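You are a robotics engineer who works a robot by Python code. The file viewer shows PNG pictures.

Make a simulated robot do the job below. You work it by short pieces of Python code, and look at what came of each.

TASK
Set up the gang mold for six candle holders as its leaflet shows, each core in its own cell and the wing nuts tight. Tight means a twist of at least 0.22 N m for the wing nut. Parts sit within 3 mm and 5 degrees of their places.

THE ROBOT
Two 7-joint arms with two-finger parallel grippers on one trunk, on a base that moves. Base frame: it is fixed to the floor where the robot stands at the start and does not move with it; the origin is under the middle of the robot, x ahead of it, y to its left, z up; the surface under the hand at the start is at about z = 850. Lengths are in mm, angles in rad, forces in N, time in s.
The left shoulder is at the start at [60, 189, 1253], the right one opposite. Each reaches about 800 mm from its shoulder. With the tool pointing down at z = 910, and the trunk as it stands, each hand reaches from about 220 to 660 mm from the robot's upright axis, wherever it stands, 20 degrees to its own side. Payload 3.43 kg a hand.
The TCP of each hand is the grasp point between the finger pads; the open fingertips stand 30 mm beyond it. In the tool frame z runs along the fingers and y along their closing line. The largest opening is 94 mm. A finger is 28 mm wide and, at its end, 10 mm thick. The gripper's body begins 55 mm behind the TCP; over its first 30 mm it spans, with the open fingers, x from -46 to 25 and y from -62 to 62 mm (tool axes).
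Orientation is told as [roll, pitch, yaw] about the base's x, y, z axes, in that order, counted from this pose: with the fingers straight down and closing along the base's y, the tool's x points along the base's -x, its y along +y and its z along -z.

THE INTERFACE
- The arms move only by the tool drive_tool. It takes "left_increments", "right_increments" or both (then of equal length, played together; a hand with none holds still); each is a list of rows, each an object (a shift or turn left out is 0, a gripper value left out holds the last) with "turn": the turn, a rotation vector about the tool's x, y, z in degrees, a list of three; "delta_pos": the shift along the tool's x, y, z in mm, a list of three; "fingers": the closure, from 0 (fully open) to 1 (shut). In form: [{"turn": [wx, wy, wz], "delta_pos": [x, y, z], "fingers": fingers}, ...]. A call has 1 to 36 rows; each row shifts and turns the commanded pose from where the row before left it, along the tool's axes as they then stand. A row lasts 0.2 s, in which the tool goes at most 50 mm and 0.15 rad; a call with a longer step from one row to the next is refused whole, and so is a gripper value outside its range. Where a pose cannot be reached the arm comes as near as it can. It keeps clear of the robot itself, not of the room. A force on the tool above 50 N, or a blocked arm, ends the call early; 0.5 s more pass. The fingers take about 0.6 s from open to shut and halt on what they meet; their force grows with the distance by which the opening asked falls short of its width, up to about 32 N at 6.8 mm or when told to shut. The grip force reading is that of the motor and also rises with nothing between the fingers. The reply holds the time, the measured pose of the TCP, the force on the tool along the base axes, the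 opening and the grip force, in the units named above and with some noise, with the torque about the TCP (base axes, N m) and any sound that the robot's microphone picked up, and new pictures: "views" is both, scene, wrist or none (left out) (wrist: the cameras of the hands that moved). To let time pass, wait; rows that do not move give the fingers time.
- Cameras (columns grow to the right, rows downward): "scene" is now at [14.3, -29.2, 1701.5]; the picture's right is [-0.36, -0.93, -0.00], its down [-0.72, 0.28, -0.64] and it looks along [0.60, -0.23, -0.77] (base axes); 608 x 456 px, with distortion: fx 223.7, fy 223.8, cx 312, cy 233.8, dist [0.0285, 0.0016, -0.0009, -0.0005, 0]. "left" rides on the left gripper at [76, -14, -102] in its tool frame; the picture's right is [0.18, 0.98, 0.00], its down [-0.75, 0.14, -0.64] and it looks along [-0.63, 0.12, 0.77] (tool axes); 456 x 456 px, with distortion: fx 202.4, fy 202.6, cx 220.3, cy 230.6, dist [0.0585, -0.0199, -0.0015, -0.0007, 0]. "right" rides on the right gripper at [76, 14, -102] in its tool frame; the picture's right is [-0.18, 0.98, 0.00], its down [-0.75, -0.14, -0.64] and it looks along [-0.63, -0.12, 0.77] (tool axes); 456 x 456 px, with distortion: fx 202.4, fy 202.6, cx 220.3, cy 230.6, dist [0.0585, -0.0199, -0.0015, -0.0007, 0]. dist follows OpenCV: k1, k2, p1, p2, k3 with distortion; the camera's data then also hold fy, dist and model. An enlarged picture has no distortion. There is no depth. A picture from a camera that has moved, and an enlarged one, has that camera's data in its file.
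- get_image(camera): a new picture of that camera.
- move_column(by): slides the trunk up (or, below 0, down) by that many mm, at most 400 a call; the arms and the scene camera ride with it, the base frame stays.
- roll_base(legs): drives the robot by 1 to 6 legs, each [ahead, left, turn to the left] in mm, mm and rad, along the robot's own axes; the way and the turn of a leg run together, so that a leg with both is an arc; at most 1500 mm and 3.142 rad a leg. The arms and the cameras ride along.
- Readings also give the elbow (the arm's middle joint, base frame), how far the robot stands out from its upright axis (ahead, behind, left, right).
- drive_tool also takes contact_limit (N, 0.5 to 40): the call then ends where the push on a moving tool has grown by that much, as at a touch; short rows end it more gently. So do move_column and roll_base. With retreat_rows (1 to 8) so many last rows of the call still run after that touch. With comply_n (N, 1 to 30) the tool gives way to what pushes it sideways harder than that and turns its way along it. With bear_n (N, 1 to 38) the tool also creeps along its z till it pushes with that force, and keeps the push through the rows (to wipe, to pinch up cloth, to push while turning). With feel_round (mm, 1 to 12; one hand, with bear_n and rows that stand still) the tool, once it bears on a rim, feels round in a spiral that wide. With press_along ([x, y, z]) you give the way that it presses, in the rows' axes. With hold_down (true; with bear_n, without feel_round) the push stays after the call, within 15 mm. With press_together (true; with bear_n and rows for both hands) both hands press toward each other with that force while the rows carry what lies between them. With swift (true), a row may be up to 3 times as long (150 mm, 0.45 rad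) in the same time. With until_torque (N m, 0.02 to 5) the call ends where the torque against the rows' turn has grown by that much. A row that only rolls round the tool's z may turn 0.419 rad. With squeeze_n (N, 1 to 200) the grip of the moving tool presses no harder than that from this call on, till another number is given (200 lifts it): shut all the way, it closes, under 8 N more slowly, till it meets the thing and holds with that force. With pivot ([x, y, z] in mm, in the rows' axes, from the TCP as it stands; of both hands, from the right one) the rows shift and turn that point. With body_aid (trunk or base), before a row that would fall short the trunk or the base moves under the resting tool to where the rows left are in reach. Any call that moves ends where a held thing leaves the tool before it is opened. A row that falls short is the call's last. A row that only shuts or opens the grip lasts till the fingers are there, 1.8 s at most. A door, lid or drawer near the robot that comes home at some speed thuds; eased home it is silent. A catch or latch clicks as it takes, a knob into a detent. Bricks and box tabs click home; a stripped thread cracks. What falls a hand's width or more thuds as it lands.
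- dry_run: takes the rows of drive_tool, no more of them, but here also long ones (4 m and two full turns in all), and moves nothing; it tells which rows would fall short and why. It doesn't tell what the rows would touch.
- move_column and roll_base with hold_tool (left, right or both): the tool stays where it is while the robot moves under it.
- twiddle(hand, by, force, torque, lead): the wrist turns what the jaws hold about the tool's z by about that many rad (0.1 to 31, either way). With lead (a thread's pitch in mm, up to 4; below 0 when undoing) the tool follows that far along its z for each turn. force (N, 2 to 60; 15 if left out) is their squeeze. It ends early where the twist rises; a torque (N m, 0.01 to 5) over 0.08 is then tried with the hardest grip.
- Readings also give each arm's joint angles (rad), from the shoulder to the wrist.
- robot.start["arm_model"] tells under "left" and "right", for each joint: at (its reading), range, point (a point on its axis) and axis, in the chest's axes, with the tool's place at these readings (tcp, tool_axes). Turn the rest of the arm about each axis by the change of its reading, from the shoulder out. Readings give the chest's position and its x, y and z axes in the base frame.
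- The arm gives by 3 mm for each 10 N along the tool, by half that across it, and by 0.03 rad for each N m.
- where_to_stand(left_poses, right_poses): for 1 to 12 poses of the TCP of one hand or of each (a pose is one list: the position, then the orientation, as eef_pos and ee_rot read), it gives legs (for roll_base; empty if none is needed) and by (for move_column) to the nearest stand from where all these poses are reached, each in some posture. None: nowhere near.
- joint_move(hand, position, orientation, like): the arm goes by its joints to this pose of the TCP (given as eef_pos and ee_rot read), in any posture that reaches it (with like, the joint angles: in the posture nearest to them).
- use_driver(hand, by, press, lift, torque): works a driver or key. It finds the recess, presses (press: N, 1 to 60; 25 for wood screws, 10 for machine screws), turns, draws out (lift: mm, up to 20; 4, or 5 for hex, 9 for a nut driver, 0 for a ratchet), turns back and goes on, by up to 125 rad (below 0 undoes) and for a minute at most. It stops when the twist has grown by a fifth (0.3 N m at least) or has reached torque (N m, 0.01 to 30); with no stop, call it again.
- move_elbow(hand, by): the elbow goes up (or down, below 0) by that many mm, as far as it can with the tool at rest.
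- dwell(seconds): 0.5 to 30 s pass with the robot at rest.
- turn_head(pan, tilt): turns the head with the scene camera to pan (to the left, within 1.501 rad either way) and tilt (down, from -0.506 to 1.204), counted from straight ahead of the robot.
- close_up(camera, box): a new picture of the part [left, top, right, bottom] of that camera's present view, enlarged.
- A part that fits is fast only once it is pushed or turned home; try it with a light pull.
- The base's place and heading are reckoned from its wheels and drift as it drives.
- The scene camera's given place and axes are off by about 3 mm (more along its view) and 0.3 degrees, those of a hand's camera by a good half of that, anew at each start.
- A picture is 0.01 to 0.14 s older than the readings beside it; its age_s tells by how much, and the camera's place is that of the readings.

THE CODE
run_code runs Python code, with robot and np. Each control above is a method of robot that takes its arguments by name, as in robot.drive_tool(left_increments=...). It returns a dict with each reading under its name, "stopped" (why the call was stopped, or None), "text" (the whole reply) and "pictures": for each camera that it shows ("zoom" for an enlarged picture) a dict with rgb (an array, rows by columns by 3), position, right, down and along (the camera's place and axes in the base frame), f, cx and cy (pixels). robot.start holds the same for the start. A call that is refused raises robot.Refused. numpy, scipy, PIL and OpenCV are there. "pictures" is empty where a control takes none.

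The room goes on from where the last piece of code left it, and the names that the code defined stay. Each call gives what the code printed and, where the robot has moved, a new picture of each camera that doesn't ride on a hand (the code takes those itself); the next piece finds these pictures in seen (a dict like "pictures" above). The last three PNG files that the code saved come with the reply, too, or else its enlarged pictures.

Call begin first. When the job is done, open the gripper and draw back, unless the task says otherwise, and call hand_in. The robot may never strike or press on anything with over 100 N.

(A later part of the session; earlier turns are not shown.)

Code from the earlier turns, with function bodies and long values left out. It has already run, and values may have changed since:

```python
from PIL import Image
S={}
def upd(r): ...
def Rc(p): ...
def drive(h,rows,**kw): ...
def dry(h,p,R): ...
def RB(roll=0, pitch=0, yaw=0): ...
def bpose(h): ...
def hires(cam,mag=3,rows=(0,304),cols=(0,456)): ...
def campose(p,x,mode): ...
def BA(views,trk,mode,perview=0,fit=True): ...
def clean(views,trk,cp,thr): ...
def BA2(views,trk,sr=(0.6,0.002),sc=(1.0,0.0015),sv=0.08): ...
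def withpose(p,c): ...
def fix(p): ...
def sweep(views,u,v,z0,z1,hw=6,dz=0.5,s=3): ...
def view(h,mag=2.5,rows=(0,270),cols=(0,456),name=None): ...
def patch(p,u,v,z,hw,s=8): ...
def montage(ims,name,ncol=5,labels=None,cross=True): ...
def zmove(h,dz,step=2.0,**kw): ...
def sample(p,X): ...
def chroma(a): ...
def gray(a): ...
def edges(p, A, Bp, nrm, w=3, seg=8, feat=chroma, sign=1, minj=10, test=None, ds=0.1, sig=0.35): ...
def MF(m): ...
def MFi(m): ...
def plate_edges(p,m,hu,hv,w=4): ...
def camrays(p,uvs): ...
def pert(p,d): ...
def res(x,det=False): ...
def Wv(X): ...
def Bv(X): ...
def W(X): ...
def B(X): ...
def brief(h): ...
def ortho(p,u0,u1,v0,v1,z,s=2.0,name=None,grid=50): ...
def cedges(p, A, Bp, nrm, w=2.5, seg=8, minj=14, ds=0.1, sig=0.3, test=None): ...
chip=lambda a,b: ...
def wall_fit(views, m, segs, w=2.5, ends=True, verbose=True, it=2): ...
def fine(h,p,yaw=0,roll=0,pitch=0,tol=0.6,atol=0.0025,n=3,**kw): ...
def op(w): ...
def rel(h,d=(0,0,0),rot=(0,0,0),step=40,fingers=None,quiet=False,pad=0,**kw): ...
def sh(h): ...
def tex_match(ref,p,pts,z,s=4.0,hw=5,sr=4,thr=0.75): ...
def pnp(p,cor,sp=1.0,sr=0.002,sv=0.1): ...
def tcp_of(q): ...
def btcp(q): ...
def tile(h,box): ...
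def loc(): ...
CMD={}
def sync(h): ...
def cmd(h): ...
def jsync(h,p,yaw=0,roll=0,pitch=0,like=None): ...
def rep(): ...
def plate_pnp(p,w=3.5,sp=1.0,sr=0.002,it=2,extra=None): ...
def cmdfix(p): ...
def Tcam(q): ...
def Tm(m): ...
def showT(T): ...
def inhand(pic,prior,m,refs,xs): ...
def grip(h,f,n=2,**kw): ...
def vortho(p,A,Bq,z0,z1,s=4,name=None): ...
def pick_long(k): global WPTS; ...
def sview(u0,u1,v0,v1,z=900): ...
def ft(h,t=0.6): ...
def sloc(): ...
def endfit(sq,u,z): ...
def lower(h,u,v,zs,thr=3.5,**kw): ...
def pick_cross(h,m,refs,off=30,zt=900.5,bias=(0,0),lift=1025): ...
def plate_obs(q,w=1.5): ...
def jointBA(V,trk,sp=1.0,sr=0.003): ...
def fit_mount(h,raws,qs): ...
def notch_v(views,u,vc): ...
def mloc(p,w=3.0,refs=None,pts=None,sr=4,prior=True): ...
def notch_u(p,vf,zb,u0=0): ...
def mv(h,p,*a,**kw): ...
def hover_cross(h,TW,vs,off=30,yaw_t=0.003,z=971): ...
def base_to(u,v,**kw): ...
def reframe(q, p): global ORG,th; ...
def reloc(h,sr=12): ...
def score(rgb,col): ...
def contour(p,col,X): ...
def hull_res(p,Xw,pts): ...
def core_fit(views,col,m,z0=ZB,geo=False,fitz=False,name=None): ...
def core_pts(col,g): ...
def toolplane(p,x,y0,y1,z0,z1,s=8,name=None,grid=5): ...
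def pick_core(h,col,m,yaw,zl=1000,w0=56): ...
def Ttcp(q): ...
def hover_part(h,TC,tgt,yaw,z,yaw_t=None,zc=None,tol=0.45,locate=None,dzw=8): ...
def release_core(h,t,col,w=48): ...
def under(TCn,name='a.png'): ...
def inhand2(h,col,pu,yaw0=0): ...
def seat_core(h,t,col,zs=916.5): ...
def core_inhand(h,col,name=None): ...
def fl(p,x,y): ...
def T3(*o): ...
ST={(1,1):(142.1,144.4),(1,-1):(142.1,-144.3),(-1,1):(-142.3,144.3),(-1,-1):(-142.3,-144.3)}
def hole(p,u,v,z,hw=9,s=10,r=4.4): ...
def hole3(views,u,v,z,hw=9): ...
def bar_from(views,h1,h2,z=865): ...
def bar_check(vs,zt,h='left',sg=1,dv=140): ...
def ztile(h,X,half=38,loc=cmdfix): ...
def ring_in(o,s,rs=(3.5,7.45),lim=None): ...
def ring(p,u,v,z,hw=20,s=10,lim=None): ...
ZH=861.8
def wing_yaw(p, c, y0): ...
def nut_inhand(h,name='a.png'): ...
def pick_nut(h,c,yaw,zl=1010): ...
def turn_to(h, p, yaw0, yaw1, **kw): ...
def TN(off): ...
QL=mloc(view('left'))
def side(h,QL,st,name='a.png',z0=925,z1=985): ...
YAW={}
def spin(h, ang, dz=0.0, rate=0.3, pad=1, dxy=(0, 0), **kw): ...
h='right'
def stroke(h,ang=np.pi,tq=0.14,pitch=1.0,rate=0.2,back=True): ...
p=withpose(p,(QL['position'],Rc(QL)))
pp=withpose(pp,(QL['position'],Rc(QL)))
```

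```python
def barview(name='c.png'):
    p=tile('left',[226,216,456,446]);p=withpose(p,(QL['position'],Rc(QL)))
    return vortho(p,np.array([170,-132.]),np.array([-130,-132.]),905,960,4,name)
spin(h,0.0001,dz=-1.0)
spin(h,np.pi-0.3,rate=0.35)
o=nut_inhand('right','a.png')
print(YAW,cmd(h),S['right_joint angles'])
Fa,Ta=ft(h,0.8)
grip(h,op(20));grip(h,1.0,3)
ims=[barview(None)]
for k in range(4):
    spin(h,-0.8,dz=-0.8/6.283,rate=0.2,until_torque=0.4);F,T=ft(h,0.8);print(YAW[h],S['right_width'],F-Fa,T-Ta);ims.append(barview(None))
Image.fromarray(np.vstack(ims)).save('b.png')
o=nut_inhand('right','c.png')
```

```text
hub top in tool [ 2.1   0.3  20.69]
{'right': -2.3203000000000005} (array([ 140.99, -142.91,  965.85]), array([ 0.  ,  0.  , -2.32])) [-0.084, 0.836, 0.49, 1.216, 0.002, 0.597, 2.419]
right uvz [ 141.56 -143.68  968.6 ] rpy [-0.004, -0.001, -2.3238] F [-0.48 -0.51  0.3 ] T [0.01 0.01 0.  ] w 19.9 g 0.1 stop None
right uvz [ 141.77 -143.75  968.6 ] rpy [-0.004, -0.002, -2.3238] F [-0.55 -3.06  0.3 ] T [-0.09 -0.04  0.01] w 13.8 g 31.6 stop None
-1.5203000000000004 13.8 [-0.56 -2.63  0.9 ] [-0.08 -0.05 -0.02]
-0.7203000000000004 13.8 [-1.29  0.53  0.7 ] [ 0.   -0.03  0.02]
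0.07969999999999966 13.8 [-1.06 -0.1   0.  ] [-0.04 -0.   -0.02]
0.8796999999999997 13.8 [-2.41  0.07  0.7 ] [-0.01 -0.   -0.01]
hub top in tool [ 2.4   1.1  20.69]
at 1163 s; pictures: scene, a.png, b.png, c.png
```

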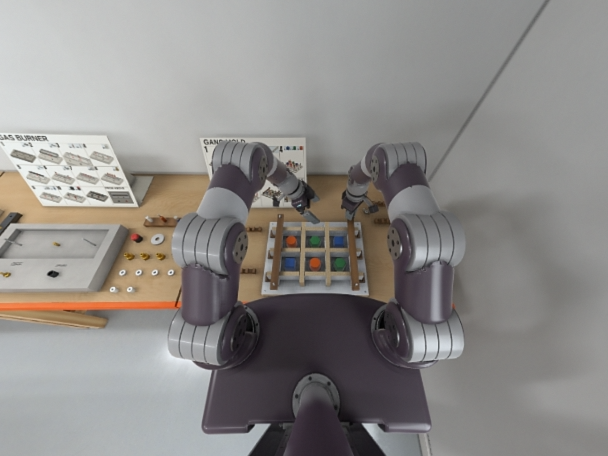

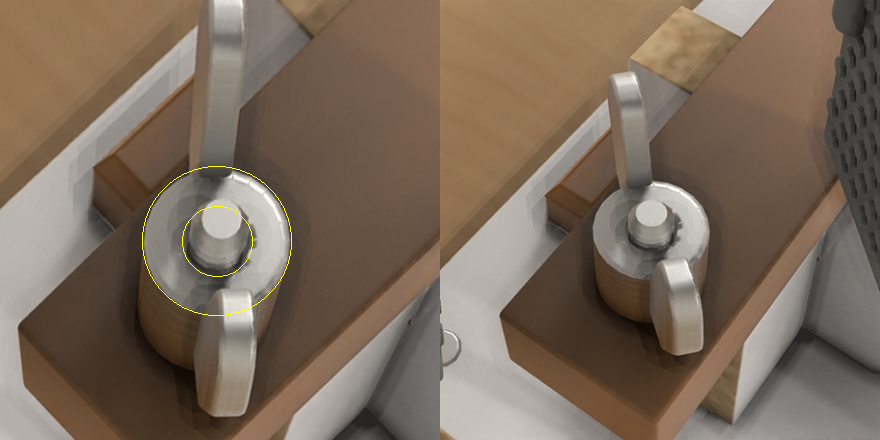

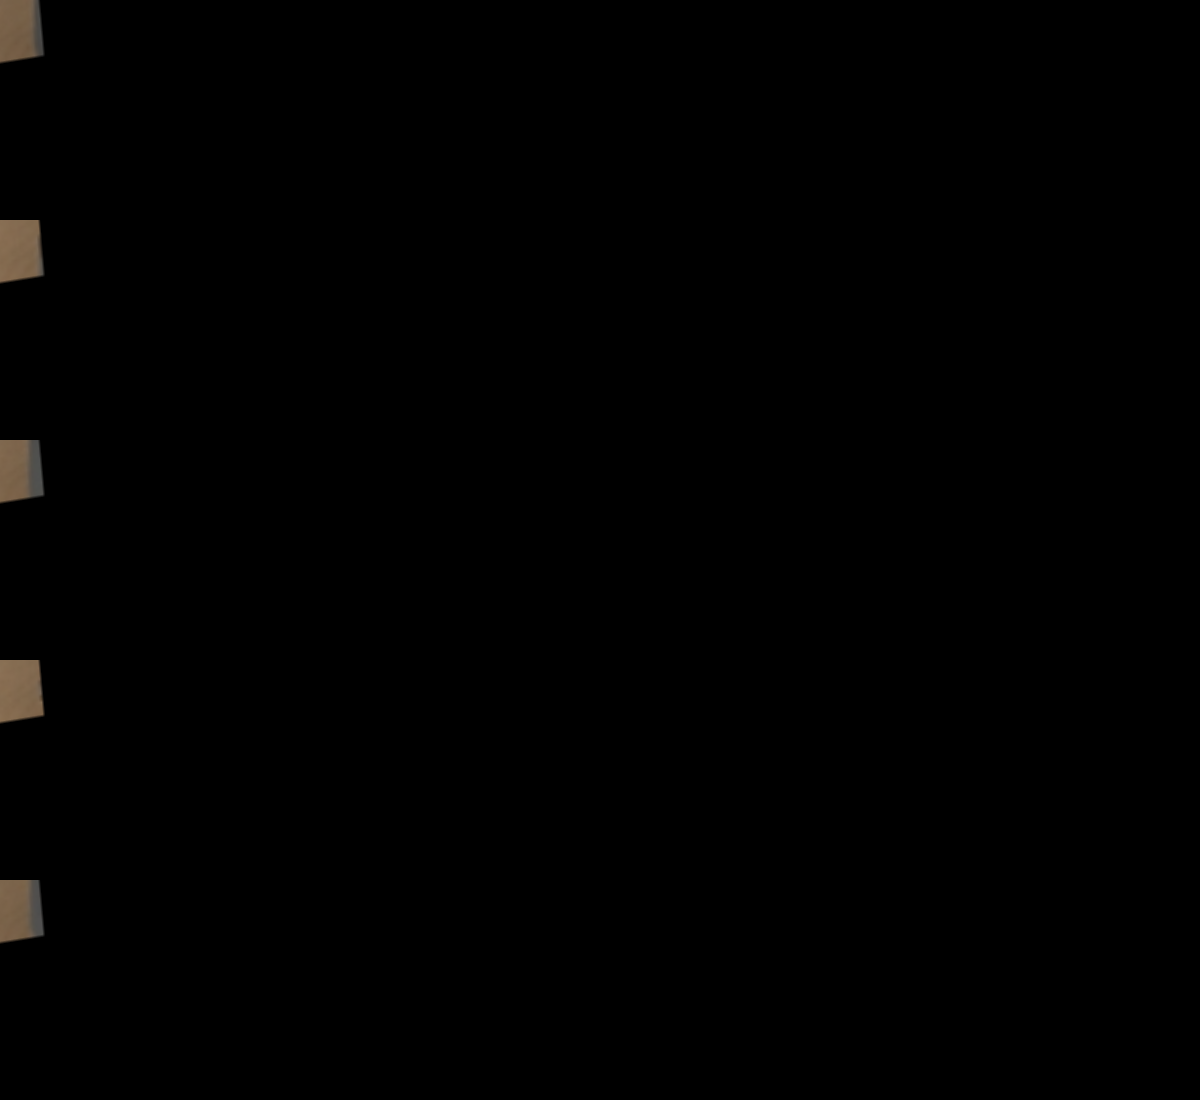

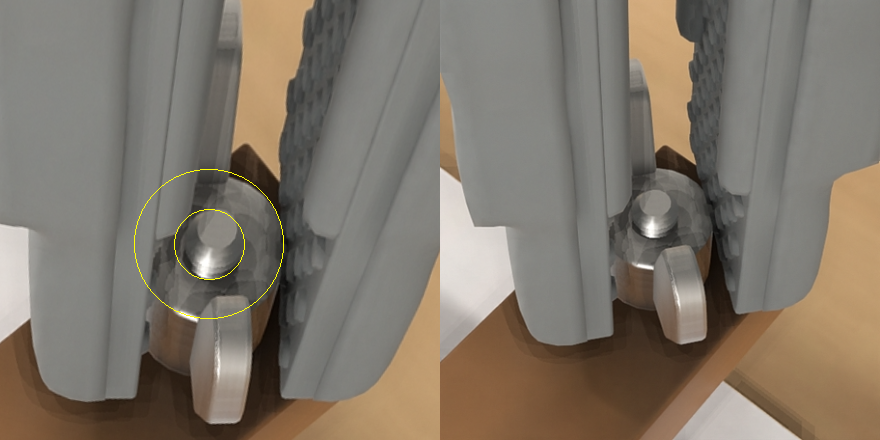

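```python
def barview(name='c.png'):
    p=tile('left',[0,80,240,320]);p=withpose(p,(QL['position'],Rc(QL)))
    return vortho(p,np.array([170,-132.]),np.array([-130,-132.]),905,960,4,name)
barview('a.png');brief(h);print(cmd(h))
```

```text
right uvz [ 141.32 -142.77  969.6 ] rpy [-0.003, 0.004, 0.8762] F [-0.21  0.06  0.5 ] T [-0.01 -0.01  0.  ] w 13.8 g 32.7 stop None
(array([ 140.99, -142.91,  966.36]), array([0.  , 0.  , 0.88]))
at 1163 s; pictures: a.png
```

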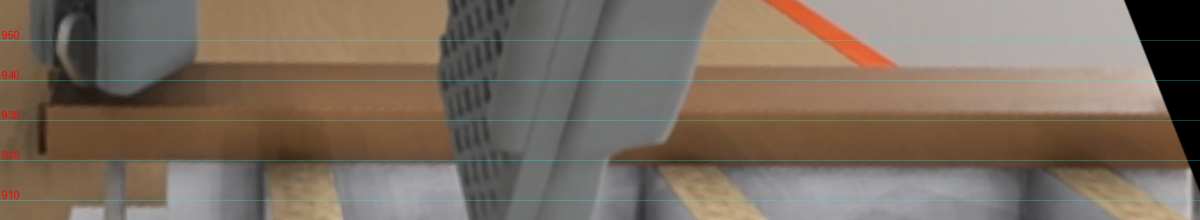

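```python
spin(h,-1.0,dz=-0.1,rate=0.2)
barview('a.png')
grip(h,op(54),3)
def avgpose(h,n=4):
    ps=[]
    for i in range(n): upd(robot.dwell(seconds=0.5));ps.append(bpose(h)[0])
    return np.mean(ps,0)
print(avgpose(h),cmd(h),YAW)
WY={(1,-1):YAW[h]}
mv(h,[141,-143,1020],step=15)
jsync(h,[141,-143,1020],YAW[h])
turn_to(h,[141,-143,1020],YAW[h],0.0);YAW[h]=0.0
brief(h)
o=barview(None)
p=tile('left',[80,130,280,330]);Image.fromarray(p['rgb'][::-1,::-1]).save('b.png')
p=view(h,name='c.png');q=mloc(p);print(q['fit'],btcp(q))
```

```text
right uvz [ 140.97 -142.85  969.8 ] rpy [-0.002, -0.001, 1.8742] F [-0.29  0.27  0.2 ] T [0.04 0.01 0.06] w 53.9 g 0.1 stop None
[ 140.97 -142.85  969.8 ] (array([ 140.99, -142.91,  966.46]), array([0.  , 0.  , 1.88])) {'right': 1.8796999999999997}
right uvz [ 141.49 -143.9  1023.  ] rpy [-0.002, -0.001, 1.8742] F [0.07 0.07 0.2 ] T [ 0.03 -0.01 -0.01] w 53.9 g 0.1 stop None
right uvz [ 141.78 -143.89 1019.9 ] rpy [0.0, -0.001, 1.8742] F [ 0.23 -0.63 -0.4 ] T [ 0.   -0.03  0.  ] w 53.9 g 0.1 stop None
[-0.087, 0.714, 0.469, 1.285, -0.003, 0.67, -1.775]
right uvz [ 142.13 -143.81 1019.7 ] rpy [0.001, 0.001, -0.0038] F [ 0.16 -0.7  -0.6 ] T [0.01 0.   0.  ] w 53.9 g 0.1 stop None
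(26, 40, 0.019) (array([ 142.36, -143.95, 1020.11]), array([ 0., -0.,  0.]))
at 1173 s; pictures: scene, a.png, b.png, c.png
```

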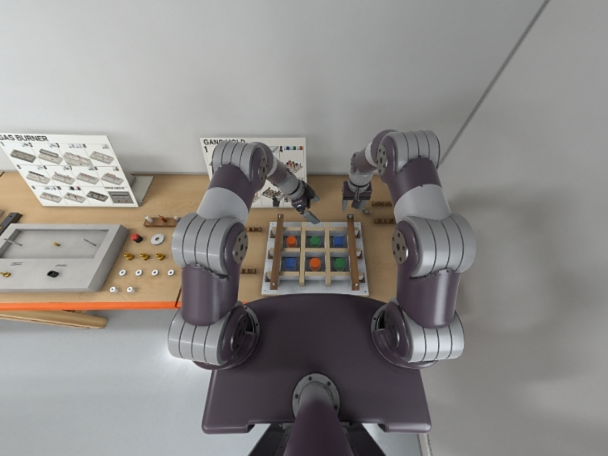

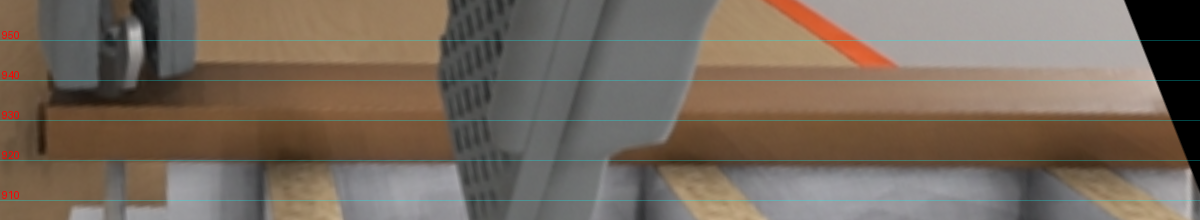

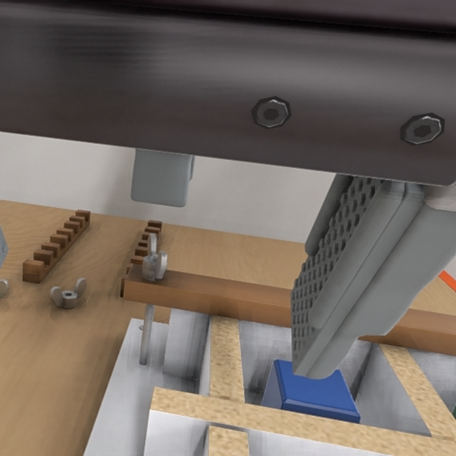

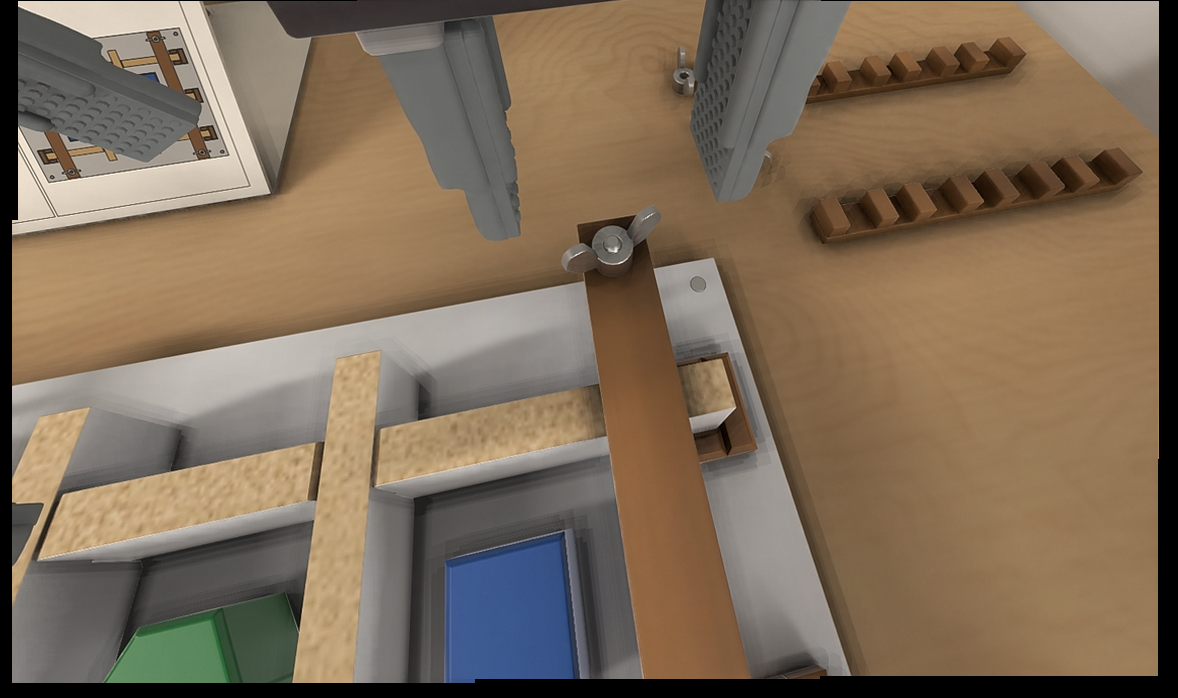

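```python
mv('right',[30,-150,1060],0.0)
mv('left',[130,150,1050],-np.pi/2);mv('left',[20,200,1060],0.0)
base_to(-320,0)
jsync('right',[50,-130,1050]);reloc('right')
jsync('left',[50,170,1050])
mv('left',[140,380,1010],0.0)
p=view('left',name='a.png');p=cmdfix(p)
Image.fromarray(patch(p,180,400,ZH,50,5)).save('b.png')
```

```text
right uvz [  30.19 -150.04 1060.4 ] rpy [0.002, -0.005, 0.0002] F [0.77 0.38 0.1 ] T [-0.06 -0.    0.03] w 53.9 g 0.0 stop None
left uvz [ 130.09  150.83 1050.1 ] rpy [0.002, -0.007, -1.5668] F [0.27 0.43 0.1 ] T [-0.01 -0.01  0.01] w 93.9 g 0.1 stop None
left uvz [  20.15  200.68 1059.5 ] rpy [-0.004, -0.004, 0.0022] F [0.57 0.02 0.7 ] T [-0.05 -0.01 -0.02] w 93.9 g 0.0 stop None
base [-322.14    0.53    0.  ] 0.0132 None
right uvz [  51.8  -130.02 1049.3 ] rpy [0.0, 0.001, -0.0008] F [0.63 0.23 0.4 ] T [0.01 0.02 0.01] w 53.9 g 0.0 stop None
[-0.171, 0.188, 0.705, 1.845, 0.0, 0.403, 0.183]
(43, 45, 0.031)
reframed by [0.54 0.32 0.  ] -1.6 dz -0.09
left uvz [  48.43  171.52 1052.2 ] rpy [0.001, -0.003, -0.0012] F [0.34 0.36 0.  ] T [0.01 0.02 0.03] w 93.9 g 0.1 stop None
[-0.073, 0.276, 0.557, 1.943, 0.0, 0.361, 0.059]
left uvz [ 139.18  379.04 1010.1 ] rpy [-0.002, -0.001, -0.0012] F [ 0.95 -0.89  0.2 ] T [-0.03 -0.02  0.02] w 93.9 g 0.0 stop None
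at 1185 s; pictures: scene, a.png, b.png
```

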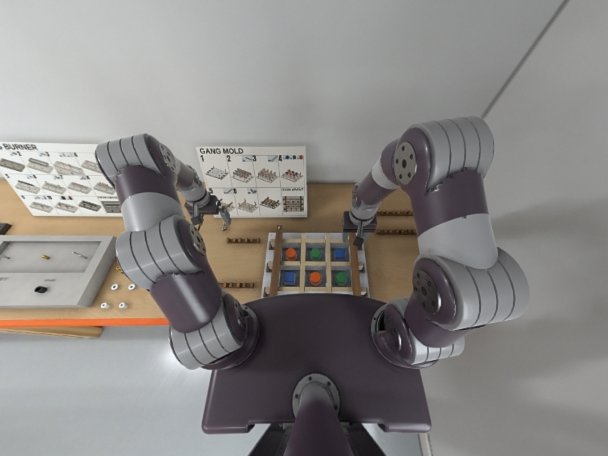

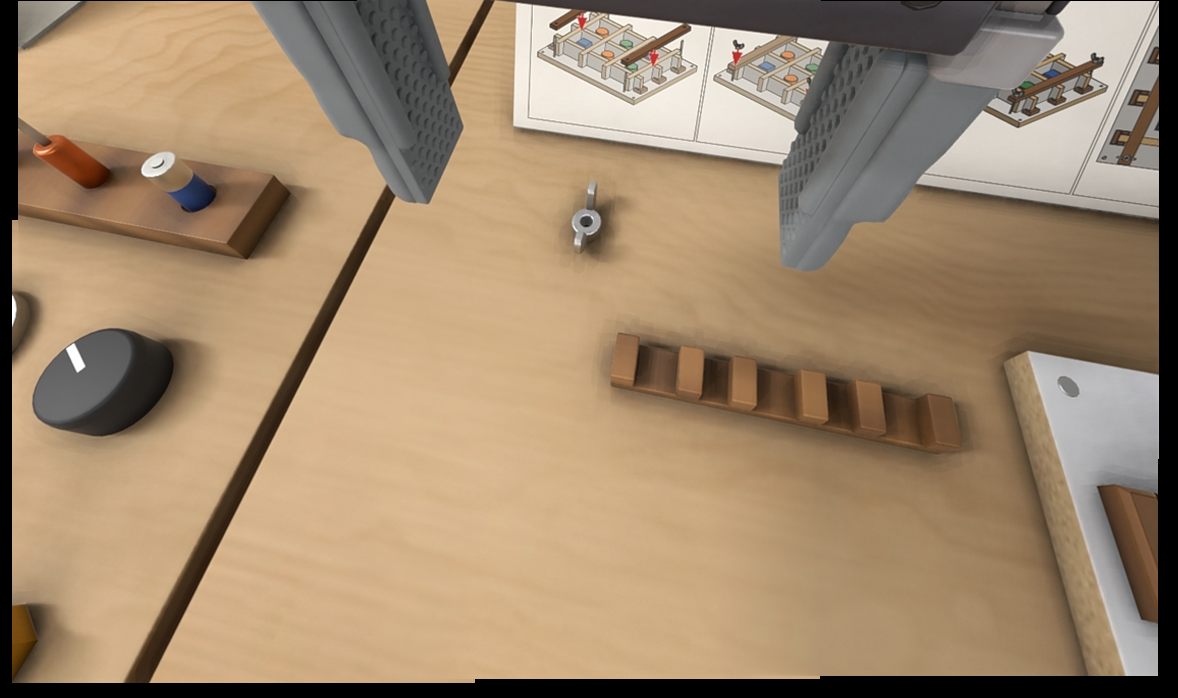

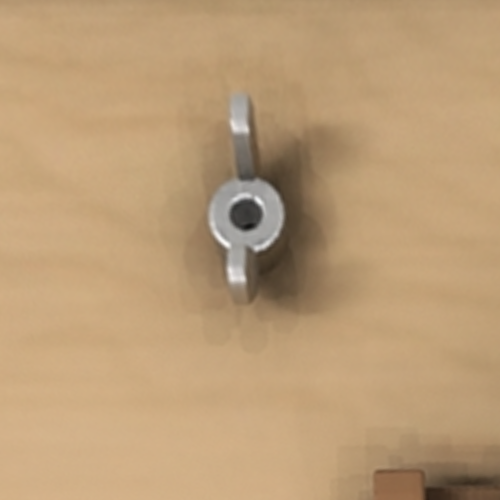

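```python
z=robot.close_up(camera='scene',box=[194,140,310,224])['pictures']['zoom'];Image.fromarray(z['rgb']).resize((1200,int(1200*z['rgb'].shape[0]/z['rgb'].shape[1])),Image.LANCZOS).save('b.png')
c=ring(p,187,400.7,ZH,lim=8);yw=wing_yaw(p,c,0.0);print(c,yw)
mv('left',[c[0],c[1],1000],yw)
OFFL=pick_nut('left',c,yw);print(OFFL)
```

```text
[187.  400.9 861.8] -0.01999999999999974
left uvz [188.18 400.1  999.4 ] rpy [0.002, 0.001, -0.0172] F [ 0.36 -0.34  1.3 ] T [-0.01 -0.   -0.02] w 93.9 g 0.0 stop None
nut [187.5 400.7 861.8] -0.02
left uvz [188.26 402.23 880.8 ] rpy [-0.001, -0.002, -0.0182] F [ 0.09 -0.63 -0.1 ] T [ 0.02  0.01 -0.03] w 27.8 g 0.1 stop None
left uvz [188.45 400.54 881.  ] rpy [-0.003, -0.002, -0.0182] F [ 0.91  0.24 -0.2 ] T [-0.04 -0.01 -0.02] w 17.6 g 0.1 stop None
left uvz [188.38 400.75 881.3 ] rpy [-0.003, -0.002, -0.0182] F [0.67 1.15 0.1 ] T [-0.03 -0.    0.  ] w 13.7 g 31.9 stop None
left uvz [ 185.86  399.68 1009.6 ] rpy [-0.003, -0.002, -0.0182] F [ 0.02 -0.57 -0.5 ] T [0.05 0.02 0.02] w 13.7 g 32.0 stop None
hub top in tool [ 0.    0.6  20.59]
[ 0.    0.6  20.59]
at 1196 s; pictures: scene, b.png, a.png
```

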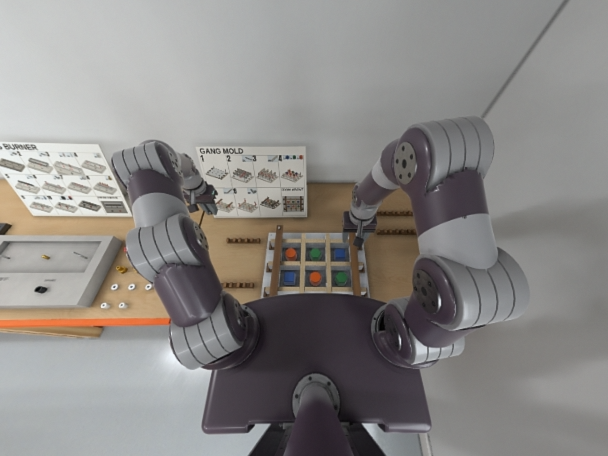

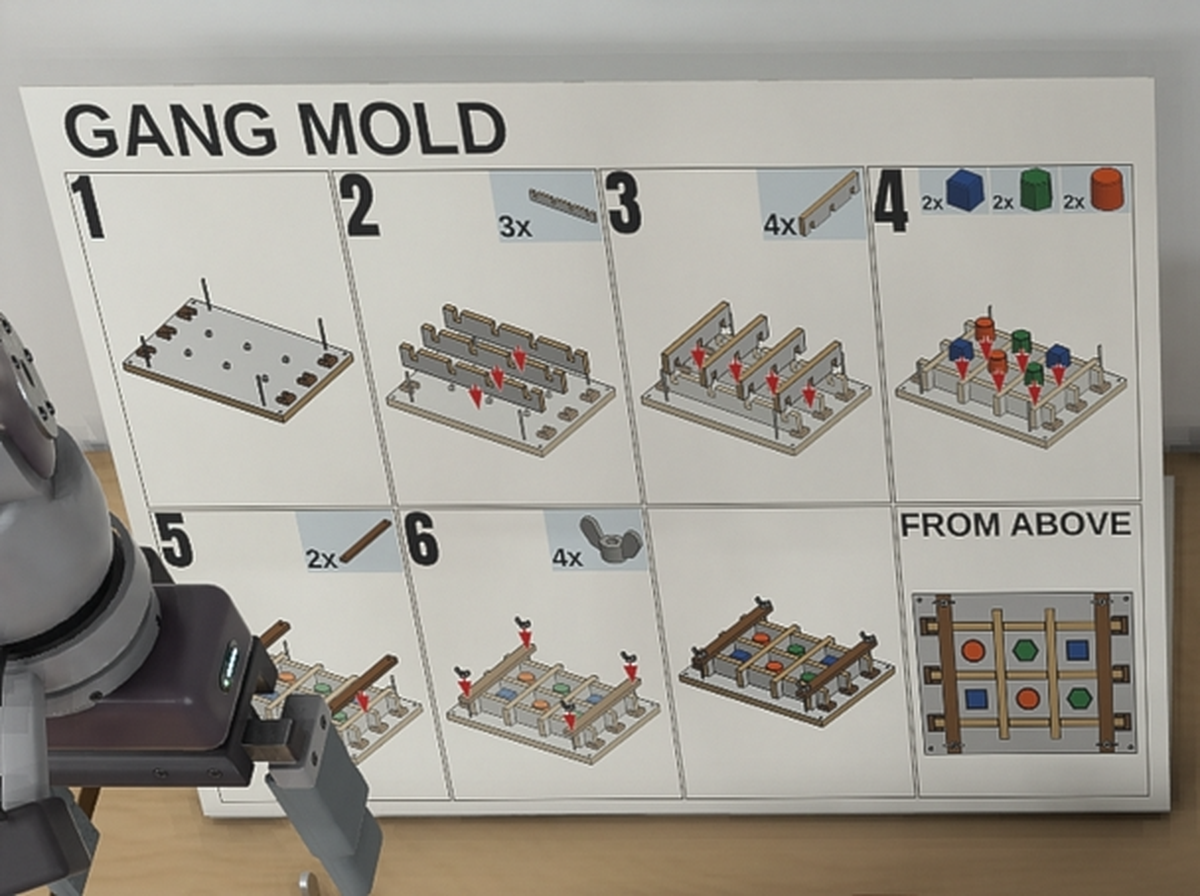

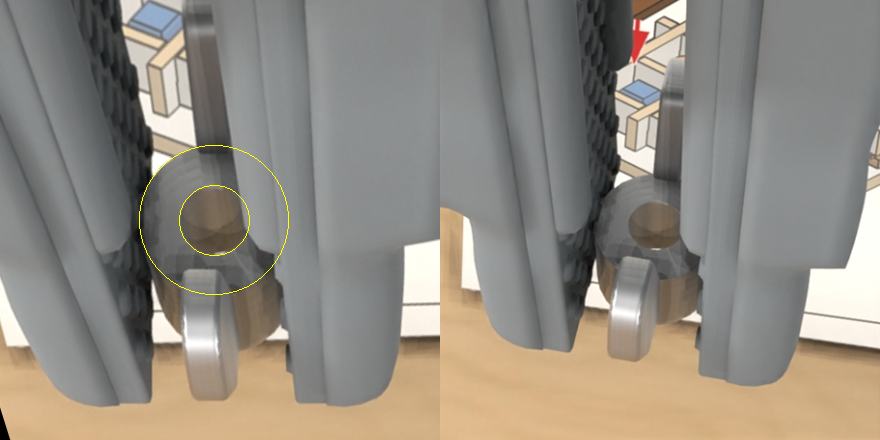

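```python
mv('left',[142,170,1040],0.0)
jsync('left',[142,160,1040],0.0)
turn_to('left',[142,146,1030],0.0,2.6);YAW['left']=2.6
brief('left');print(S['left_joint angles'])
print(dry('right',W([135,-30,1010]),RB(0.55,0,np.pi/2)))
```

```text
left uvz [ 142.73  169.39 1039.3 ] rpy [0.001, 0.001, 0.0028] F [ 1.14 -0.11  0.1 ] T [-0.01  0.02  0.01] w 13.7 g 32.1 stop None
left uvz [ 141.69  159.52 1039.7 ] rpy [0.001, 0.001, 0.0028] F [-0.98 -0.46 -0.5 ] T [0.02 0.02 0.  ] w 13.7 g 32.1 stop None
[-0.087, 0.529, 0.468, 1.58, -0.002, 0.564, 0.075]
left uvz [ 143.13  145.42 1028.4 ] rpy [0.002, -0.002, 2.5968] F [-0.06 -0.36  0.  ] T [-0.01 -0.   -0.01] w 13.7 g 32.6 stop None
[-0.12, 0.553, 0.485, 1.555, 0.0, 0.55, 2.702]
every row is in reach
at 1205 s; pictures: scene
```

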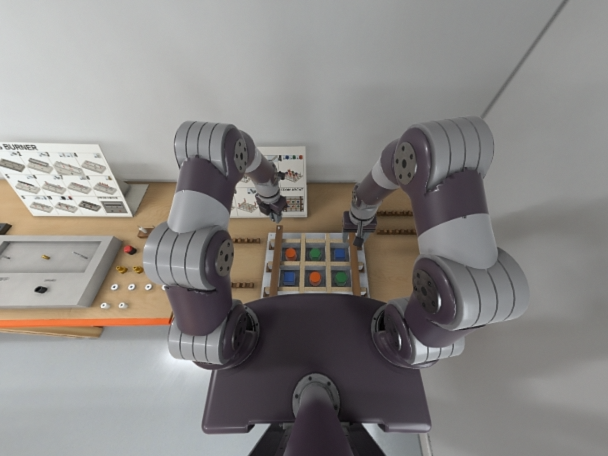

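```python
grip('right',0.0,3)
mv('right',[120,-100,1050],np.pi/2)
mv('right',[120,-20,1010],np.pi/2,roll=0.55,pad=1)
p=view('right',rows=(0,456),name='b.png');QR=mloc(p);print(QR['fit'],btcp(QR))
h='left'
t,Tw,q=hover_part(h,TN(OFFL),ST[1,1],2.6,992,tol=0.35);print(t)
Image.fromarray(q['rgb'][::-1,::-1]).save('c.png')
side('right',QR,ST[1,1],'a.png')
```

```text
right uvz [  49.51 -130.88 1050.3 ] rpy [-0.0, 0.003, 0.0008] F [-0.34 -0.36  0.7 ] T [0.02 0.02 0.  ] w 93.8 g 0.2 stop None
right uvz [ 119.8   -98.54 1048.8 ] rpy [-0.003, 0.002, 1.5728] F [-0.35 -0.22  0.  ] T [ 0.01  0.04 -0.02] w 93.8 g 0.1 stop None
right uvz [ 120.46  -20.41 1011.  ] rpy [0.005, -0.546, 1.5728] F [-0.8   0.61  1.1 ] T [-0.01 -0.01  0.02] w 93.8 g 0.0 stop None
(59, 26, 0.028) (array([ 121.57,  -19.91, 1010.24]), array([ 0.01, -0.55,  1.57]))
(53, 32, 0.035) [142.87 145.46 960.11] [  -4.09   -1.69 2597.13]
(53, 31, 0.03) [142.65 144.78 960.29] [  -6.14    1.58 2596.99]
(53, 31, 0.032) [141.32 144.15 960.11] [  -4.07   -1.91 2596.78]
[141.63 143.65]
at 1218 s; pictures: scene, b.png, c.png, a.png
```

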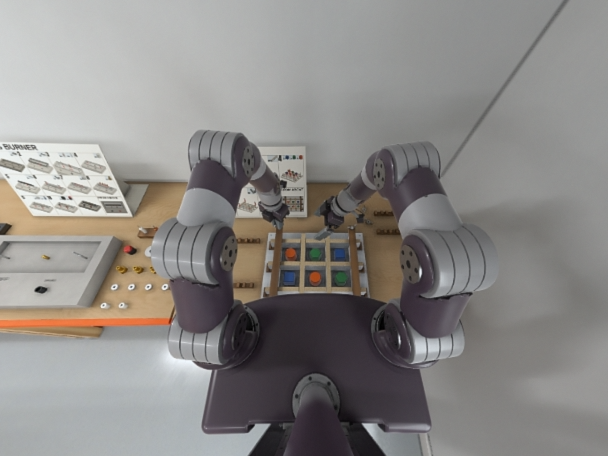

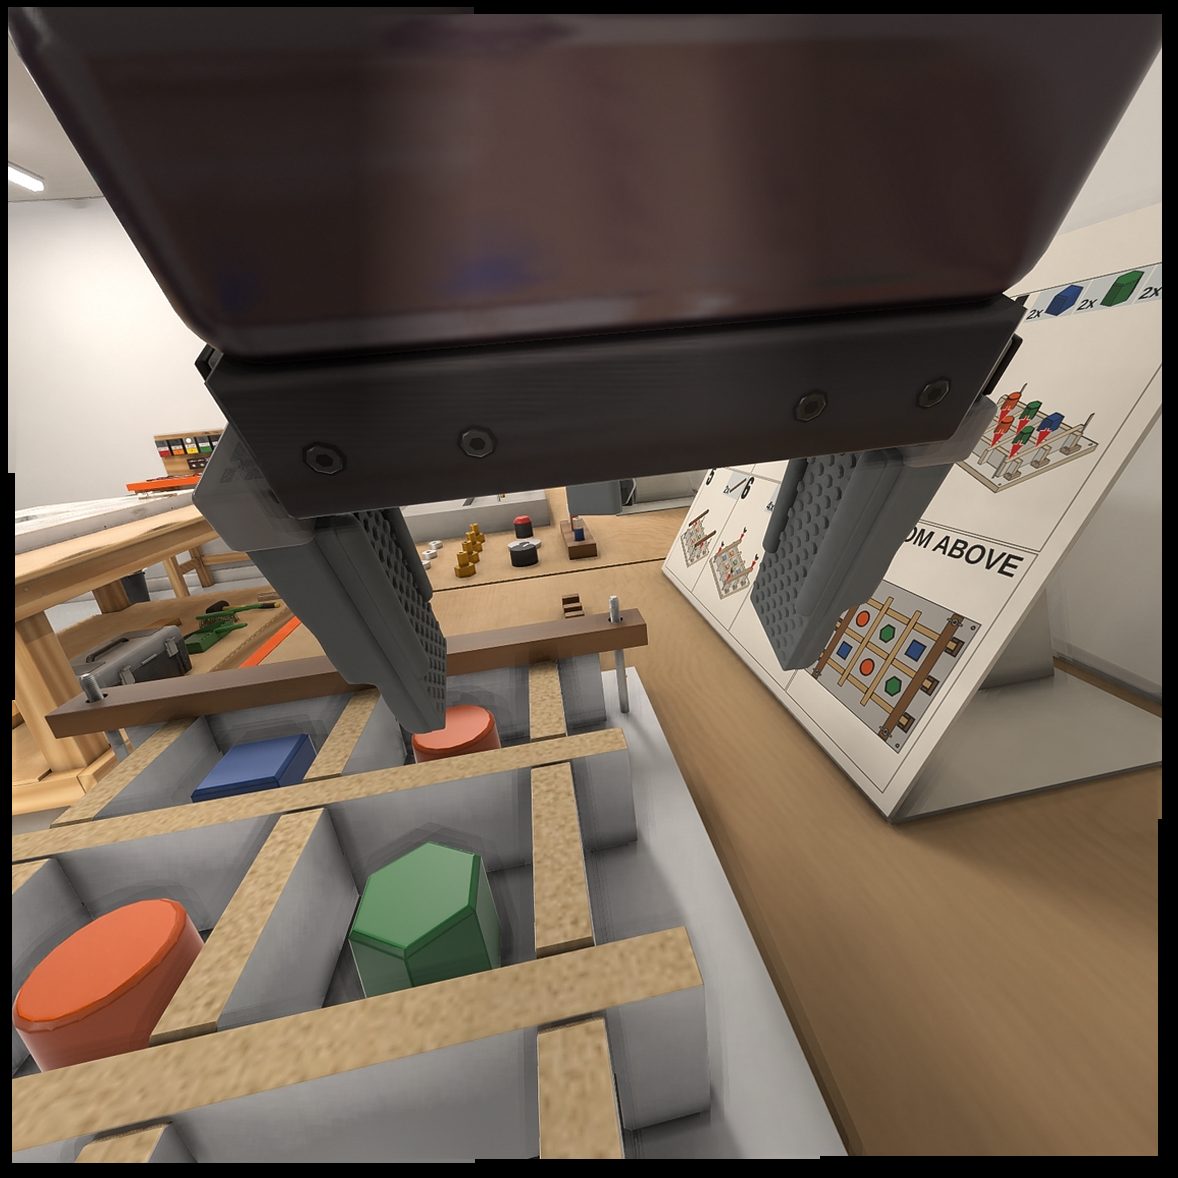

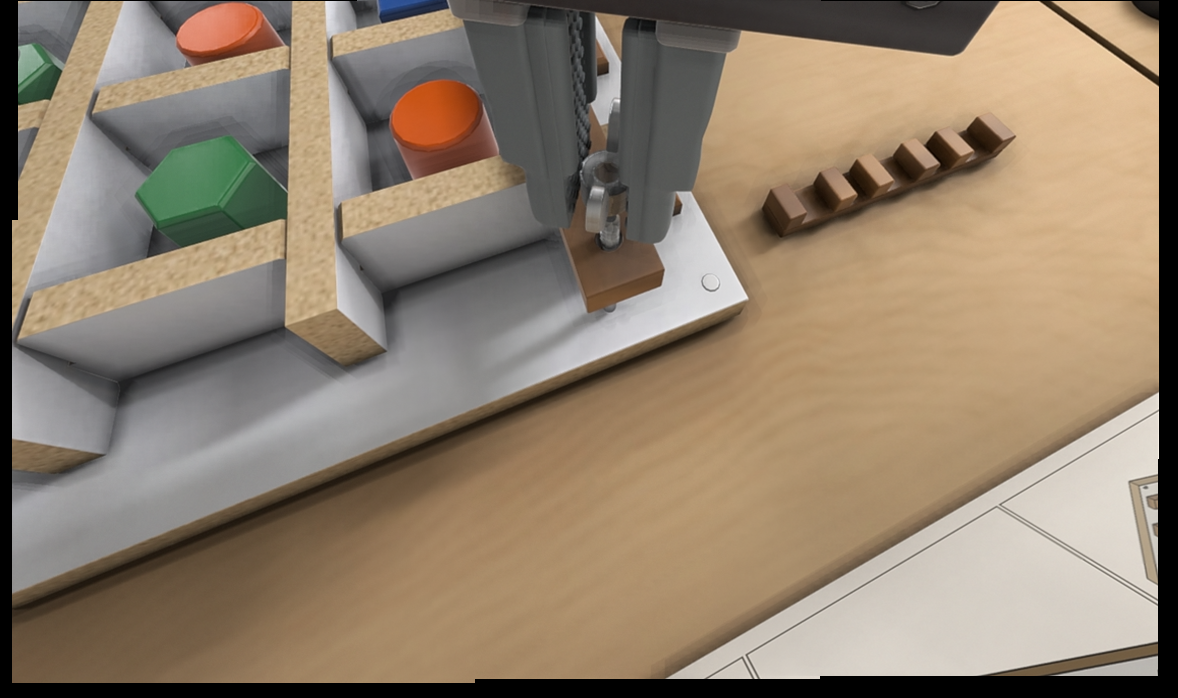

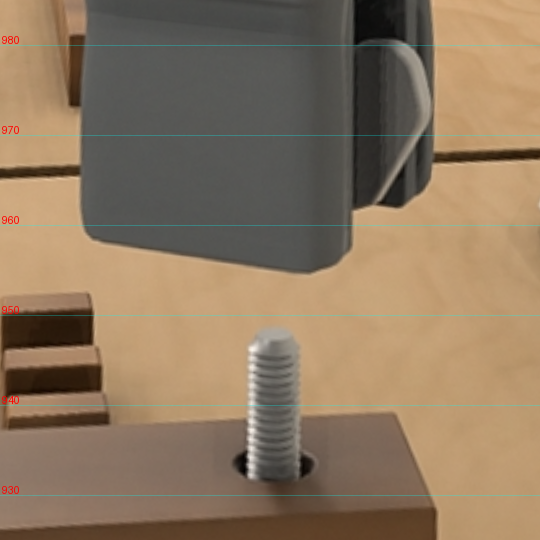

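```python
def barviewL(name='c.png'):
    p=tile('right',[200,80,456,336]);p=withpose(p,(QR['position'],Rc(QR)))
    return vortho(p,np.array([-170,132.]),np.array([170,132.]),905,960,3.5,name)
BL0=barviewL('b.png')
FL0,TL0=ft(h,1.0)
mv(h,[*t,984],step=3,quiet=True,pad=1)
q=mloc(view(h));print(showT(Ttcp(q)@TN(OFFL)))
ok=lower(h,*t,[981,979,977.5,976,974,972,970.5,969,968,967],thr=3.0)
side('right',QR,ST[1,1],'a.png')
```

```text
(array([142.51, 144.35, 952.91]), array([  -3.98,   -1.85, 2596.69]))
981 [142.83 143.64 980.2 ] [ 0.64 -0.19 -0.3 ] [-0.01 -0.01  0.01]
979 [142.36 142.71 977.4 ] [ 0.57 -0.26  0.  ] [-0.05  0.01  0.01]
977.5 [141.61 144.24 975.9 ] [-0.13 -0.29 -0.7 ] [-0.02  0.03  0.03]
976 [142.2  143.27 975.6 ] [0.71 0.02 0.7 ] [-0.01  0.04 -0.01]
974 [140.41 144.13 973.3 ] [-0.93  0.18 -0.7 ] [-0.01 -0.02  0.01]
972 [140.91 143.93 971.8 ] [1.96 0.63 0.3 ] [-0.03 -0.05  0.  ]
970.5 [142.46 144.12 969.6 ] [ 3.26 -0.04 -1.2 ] [ 0.02 -0.06  0.  ]
at 1230 s; pictures: scene, b.png, a.png
```

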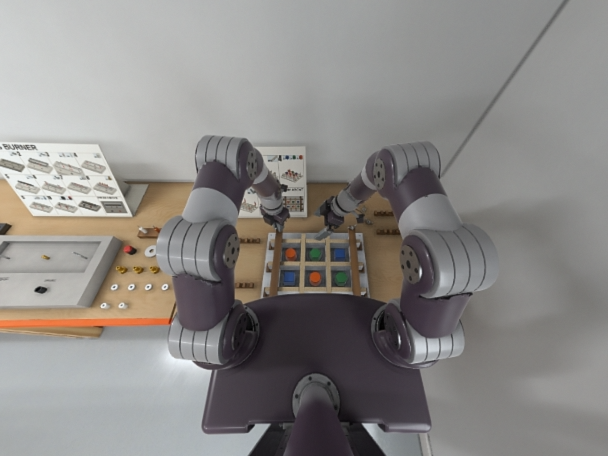

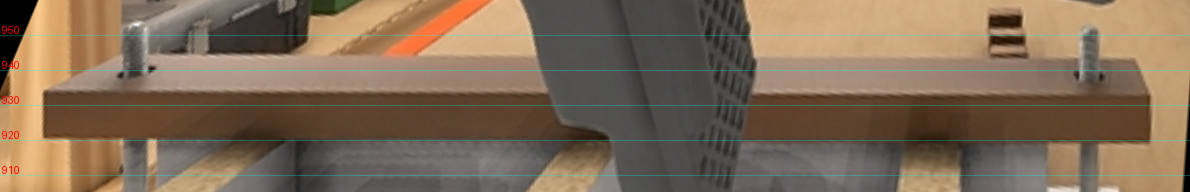

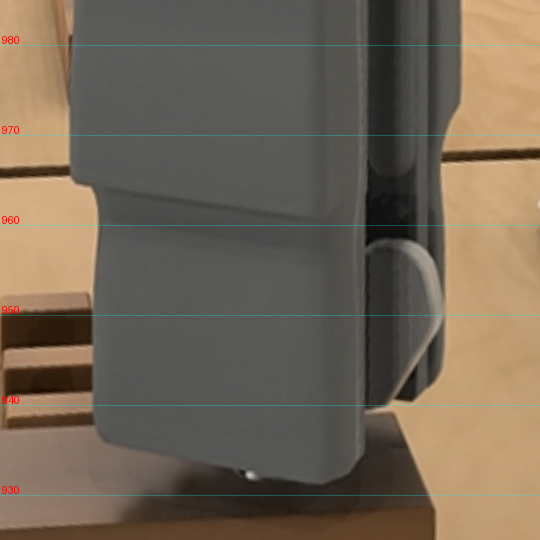

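```python
t=t+[0.6,0]
for z in [969.5,968.5,967.7,967]:
    mv(h,[*t,z],step=1,quiet=True,pad=1);F,T=ft(h,0.6);print(z,bpose(h)[0],F-FL0,T-TL0)
    if (F-FL0)[2]>3: break
side('right',QR,ST[1,1],'a.png')
```

```text
969.5 [142.46 144.12 969.6 ] [ 1.81  0.91 -1.5 ] [ 0.02 -0.05  0.03]
968.5 [142.46 144.12 969.6 ] [ 0.93 -0.32  1.4 ] [ 0.   -0.01  0.1 ]
967.7 [142.53 144.05 969.6 ] [0.02 3.96 5.3 ] [ 0.06 -0.03  0.04]
at 1234 s; pictures: scene, a.png
```

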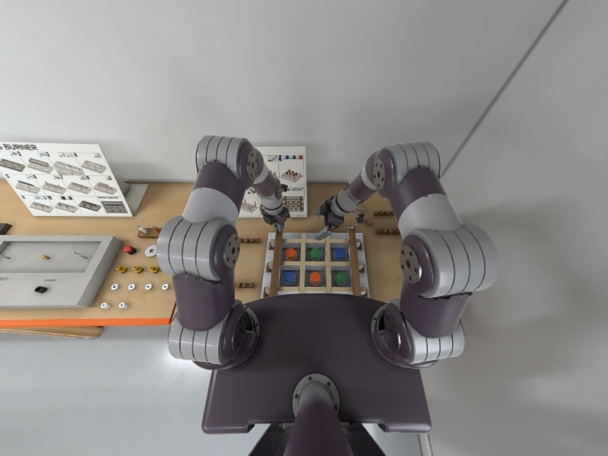

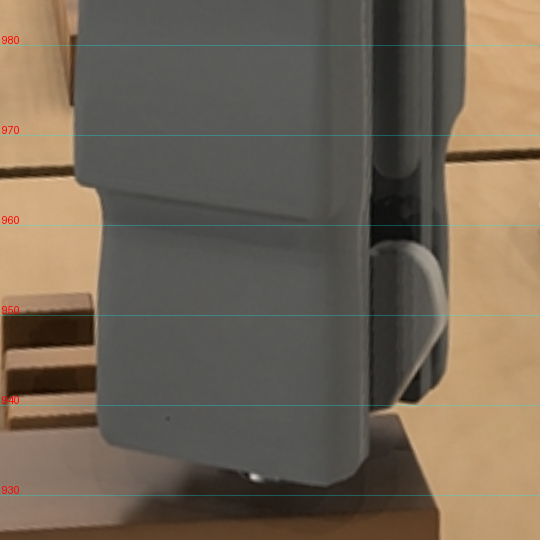

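```python
for k in range(4):
    r=spin(h,1.3,dz=1.3/6.283,rate=0.2,until_torque=0.15);F,T=ft(h,0.6);print(round(YAW[h],2),bpose(h)[0],cmd(h)[0],S[h+'_width'],F-FL0,T-TL0)
    if r['stopped']: break
c,_=cmd(h)
mv(h,c+[0,0,3.5],step=1,quiet=True,pad=1);F,T=ft(h,0.6);print('pull',bpose(h)[0],F-FL0,T-TL0)
mv(h,c+[0,0,1.0],step=1,quiet=True,pad=1);F,T=ft(h,0.6);print('back',bpose(h)[0],F-FL0,T-TL0)
side('right',QR,ST[1,1],'a.png');print(S['left_joint angles'])
```

```text
1.3 [142.25 144.05 969.4 ] [142.23 143.65 967.49] 13.7 [-0.4   3.81  3.5 ] [ 0.02 -0.03  0.02]
0.0 [142.17 144.26 969.2 ] [142.23 143.65 967.29] 13.7 [-0.38  3.24  4.4 ] [ 0.02 -0.03  0.03]
-1.3 [142.06 145.46 967.1 ] [142.23 143.65 967.08] 13.7 [-0.17  3.04  4.  ] [-0.01 -0.06  0.04]
-2.6 [142.28 145.39 966.9 ] [142.23 143.65 966.87] 13.7 [-0.08  2.69  2.  ] [-0.03 -0.07  0.05]
pull [142.28 145.39 966.9 ] [-0.38  2.96 -7.  ] [-0.01 -0.04  0.05]
back [142.28 145.39 966.9 ] [-1.64  2.64 -1.7 ] [ 0.02 -0.01  0.  ]
[-0.127, 0.688, 0.546, 1.47, -0.003, 0.435, -2.484]
at 1247 s; pictures: scene, a.png
```

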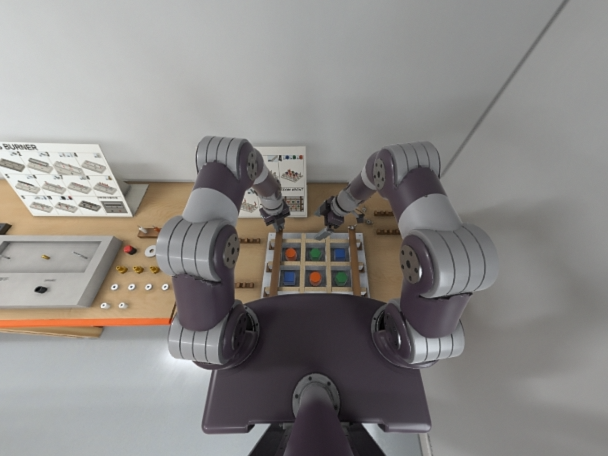

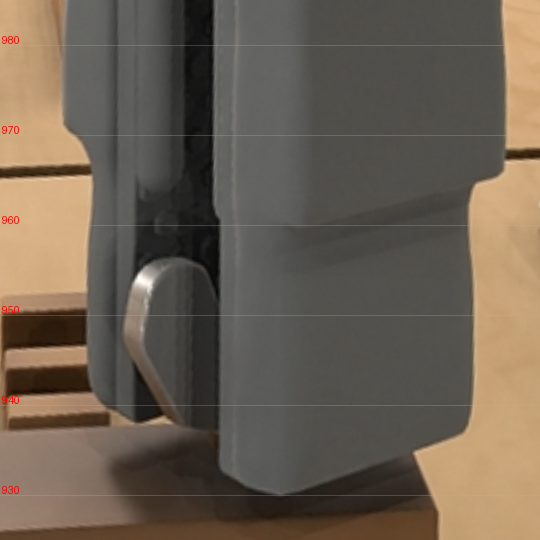

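```python
def setz(h,z):
    d=bpose(h)[0][2]-z
    if abs(d)>0.8:
        P,R=CMD[h];drive(h,[{'delta_pos':[0,0,float(d)]},{}])
    P,R=CMD[h];P=P.copy();P[2]=z;CMD[h]=(P,R)
spin(h,0.0001,dz=0.6,dxy=(-0.1,0.5))
drive(h,[{'fingers':op(54)},{},{}]);spin(h,-np.pi,rate=0.35,pad=1);brief(h)
o=nut_inhand(h,'a.png')
for k in range(4):
    st=stroke(h,pitch=0.8);print(bpose(h)[0],cmd(h)[0])
    if st: break
o=nut_inhand(h,'b.png')
Image.fromarray(np.vstack([BL0,barviewL(None)])).save('c.png')
```

```text
left uvz [141.95 144.6  965.4 ] rpy [0.004, 0.0, 0.5498] F [0.14 0.15 0.4 ] T [-0.    0.03  0.03] w 53.9 g 0.1 stop None
hub top in tool [-0.2   0.7  20.59]
gripped w 14.1 F [-1.27 -0.04  0.6 ] T [-0.04  0.01  0.  ]
 turned 3.14 z 966.87 w 14.1 F [ 1.87 -1.07  0.3 ] T [-0.03 -0.   -0.01] snd []
[142.11 144.04 968.  ] [142.13 144.15 966.87]
gripped w 13.5 F [-0.94  2.94  0.2 ] T [ 0.04 -0.02  0.03]
 turned 3.14 z 966.47 w 13.5 F [ 0.06  0.21 -0.2 ] T [-0.03 -0.11 -0.02] snd []
[142.03 144.39 967.2 ] [142.13 144.15 966.47]
gripped w 13.7 F [ 0.17  1.49 -0.8 ] T [0.03 0.03 0.  ]
 turned 3.14 z 966.07 w 13.7 F [-0.05 -0.64 -0.4 ] T [ 0.02 -0.04 -0.04] snd []
[142.32 143.98 966.8 ] [142.13 144.15 966.07]
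gripped w 13.9 F [ 0.16 -0.56  0.5 ] T [0.01 0.   0.02]
 turned 3.14 z 965.67 w 13.9 F [-0.42 -0.01  1.5 ] T [ 0.04 -0.02 -0.03] snd []
[141.28 143.31 966.8 ] [142.13 144.15 965.67]
hub top in tool [ 1.    0.8  20.59]
at 1294 s; pictures: scene, a.png, b.png, c.png
```

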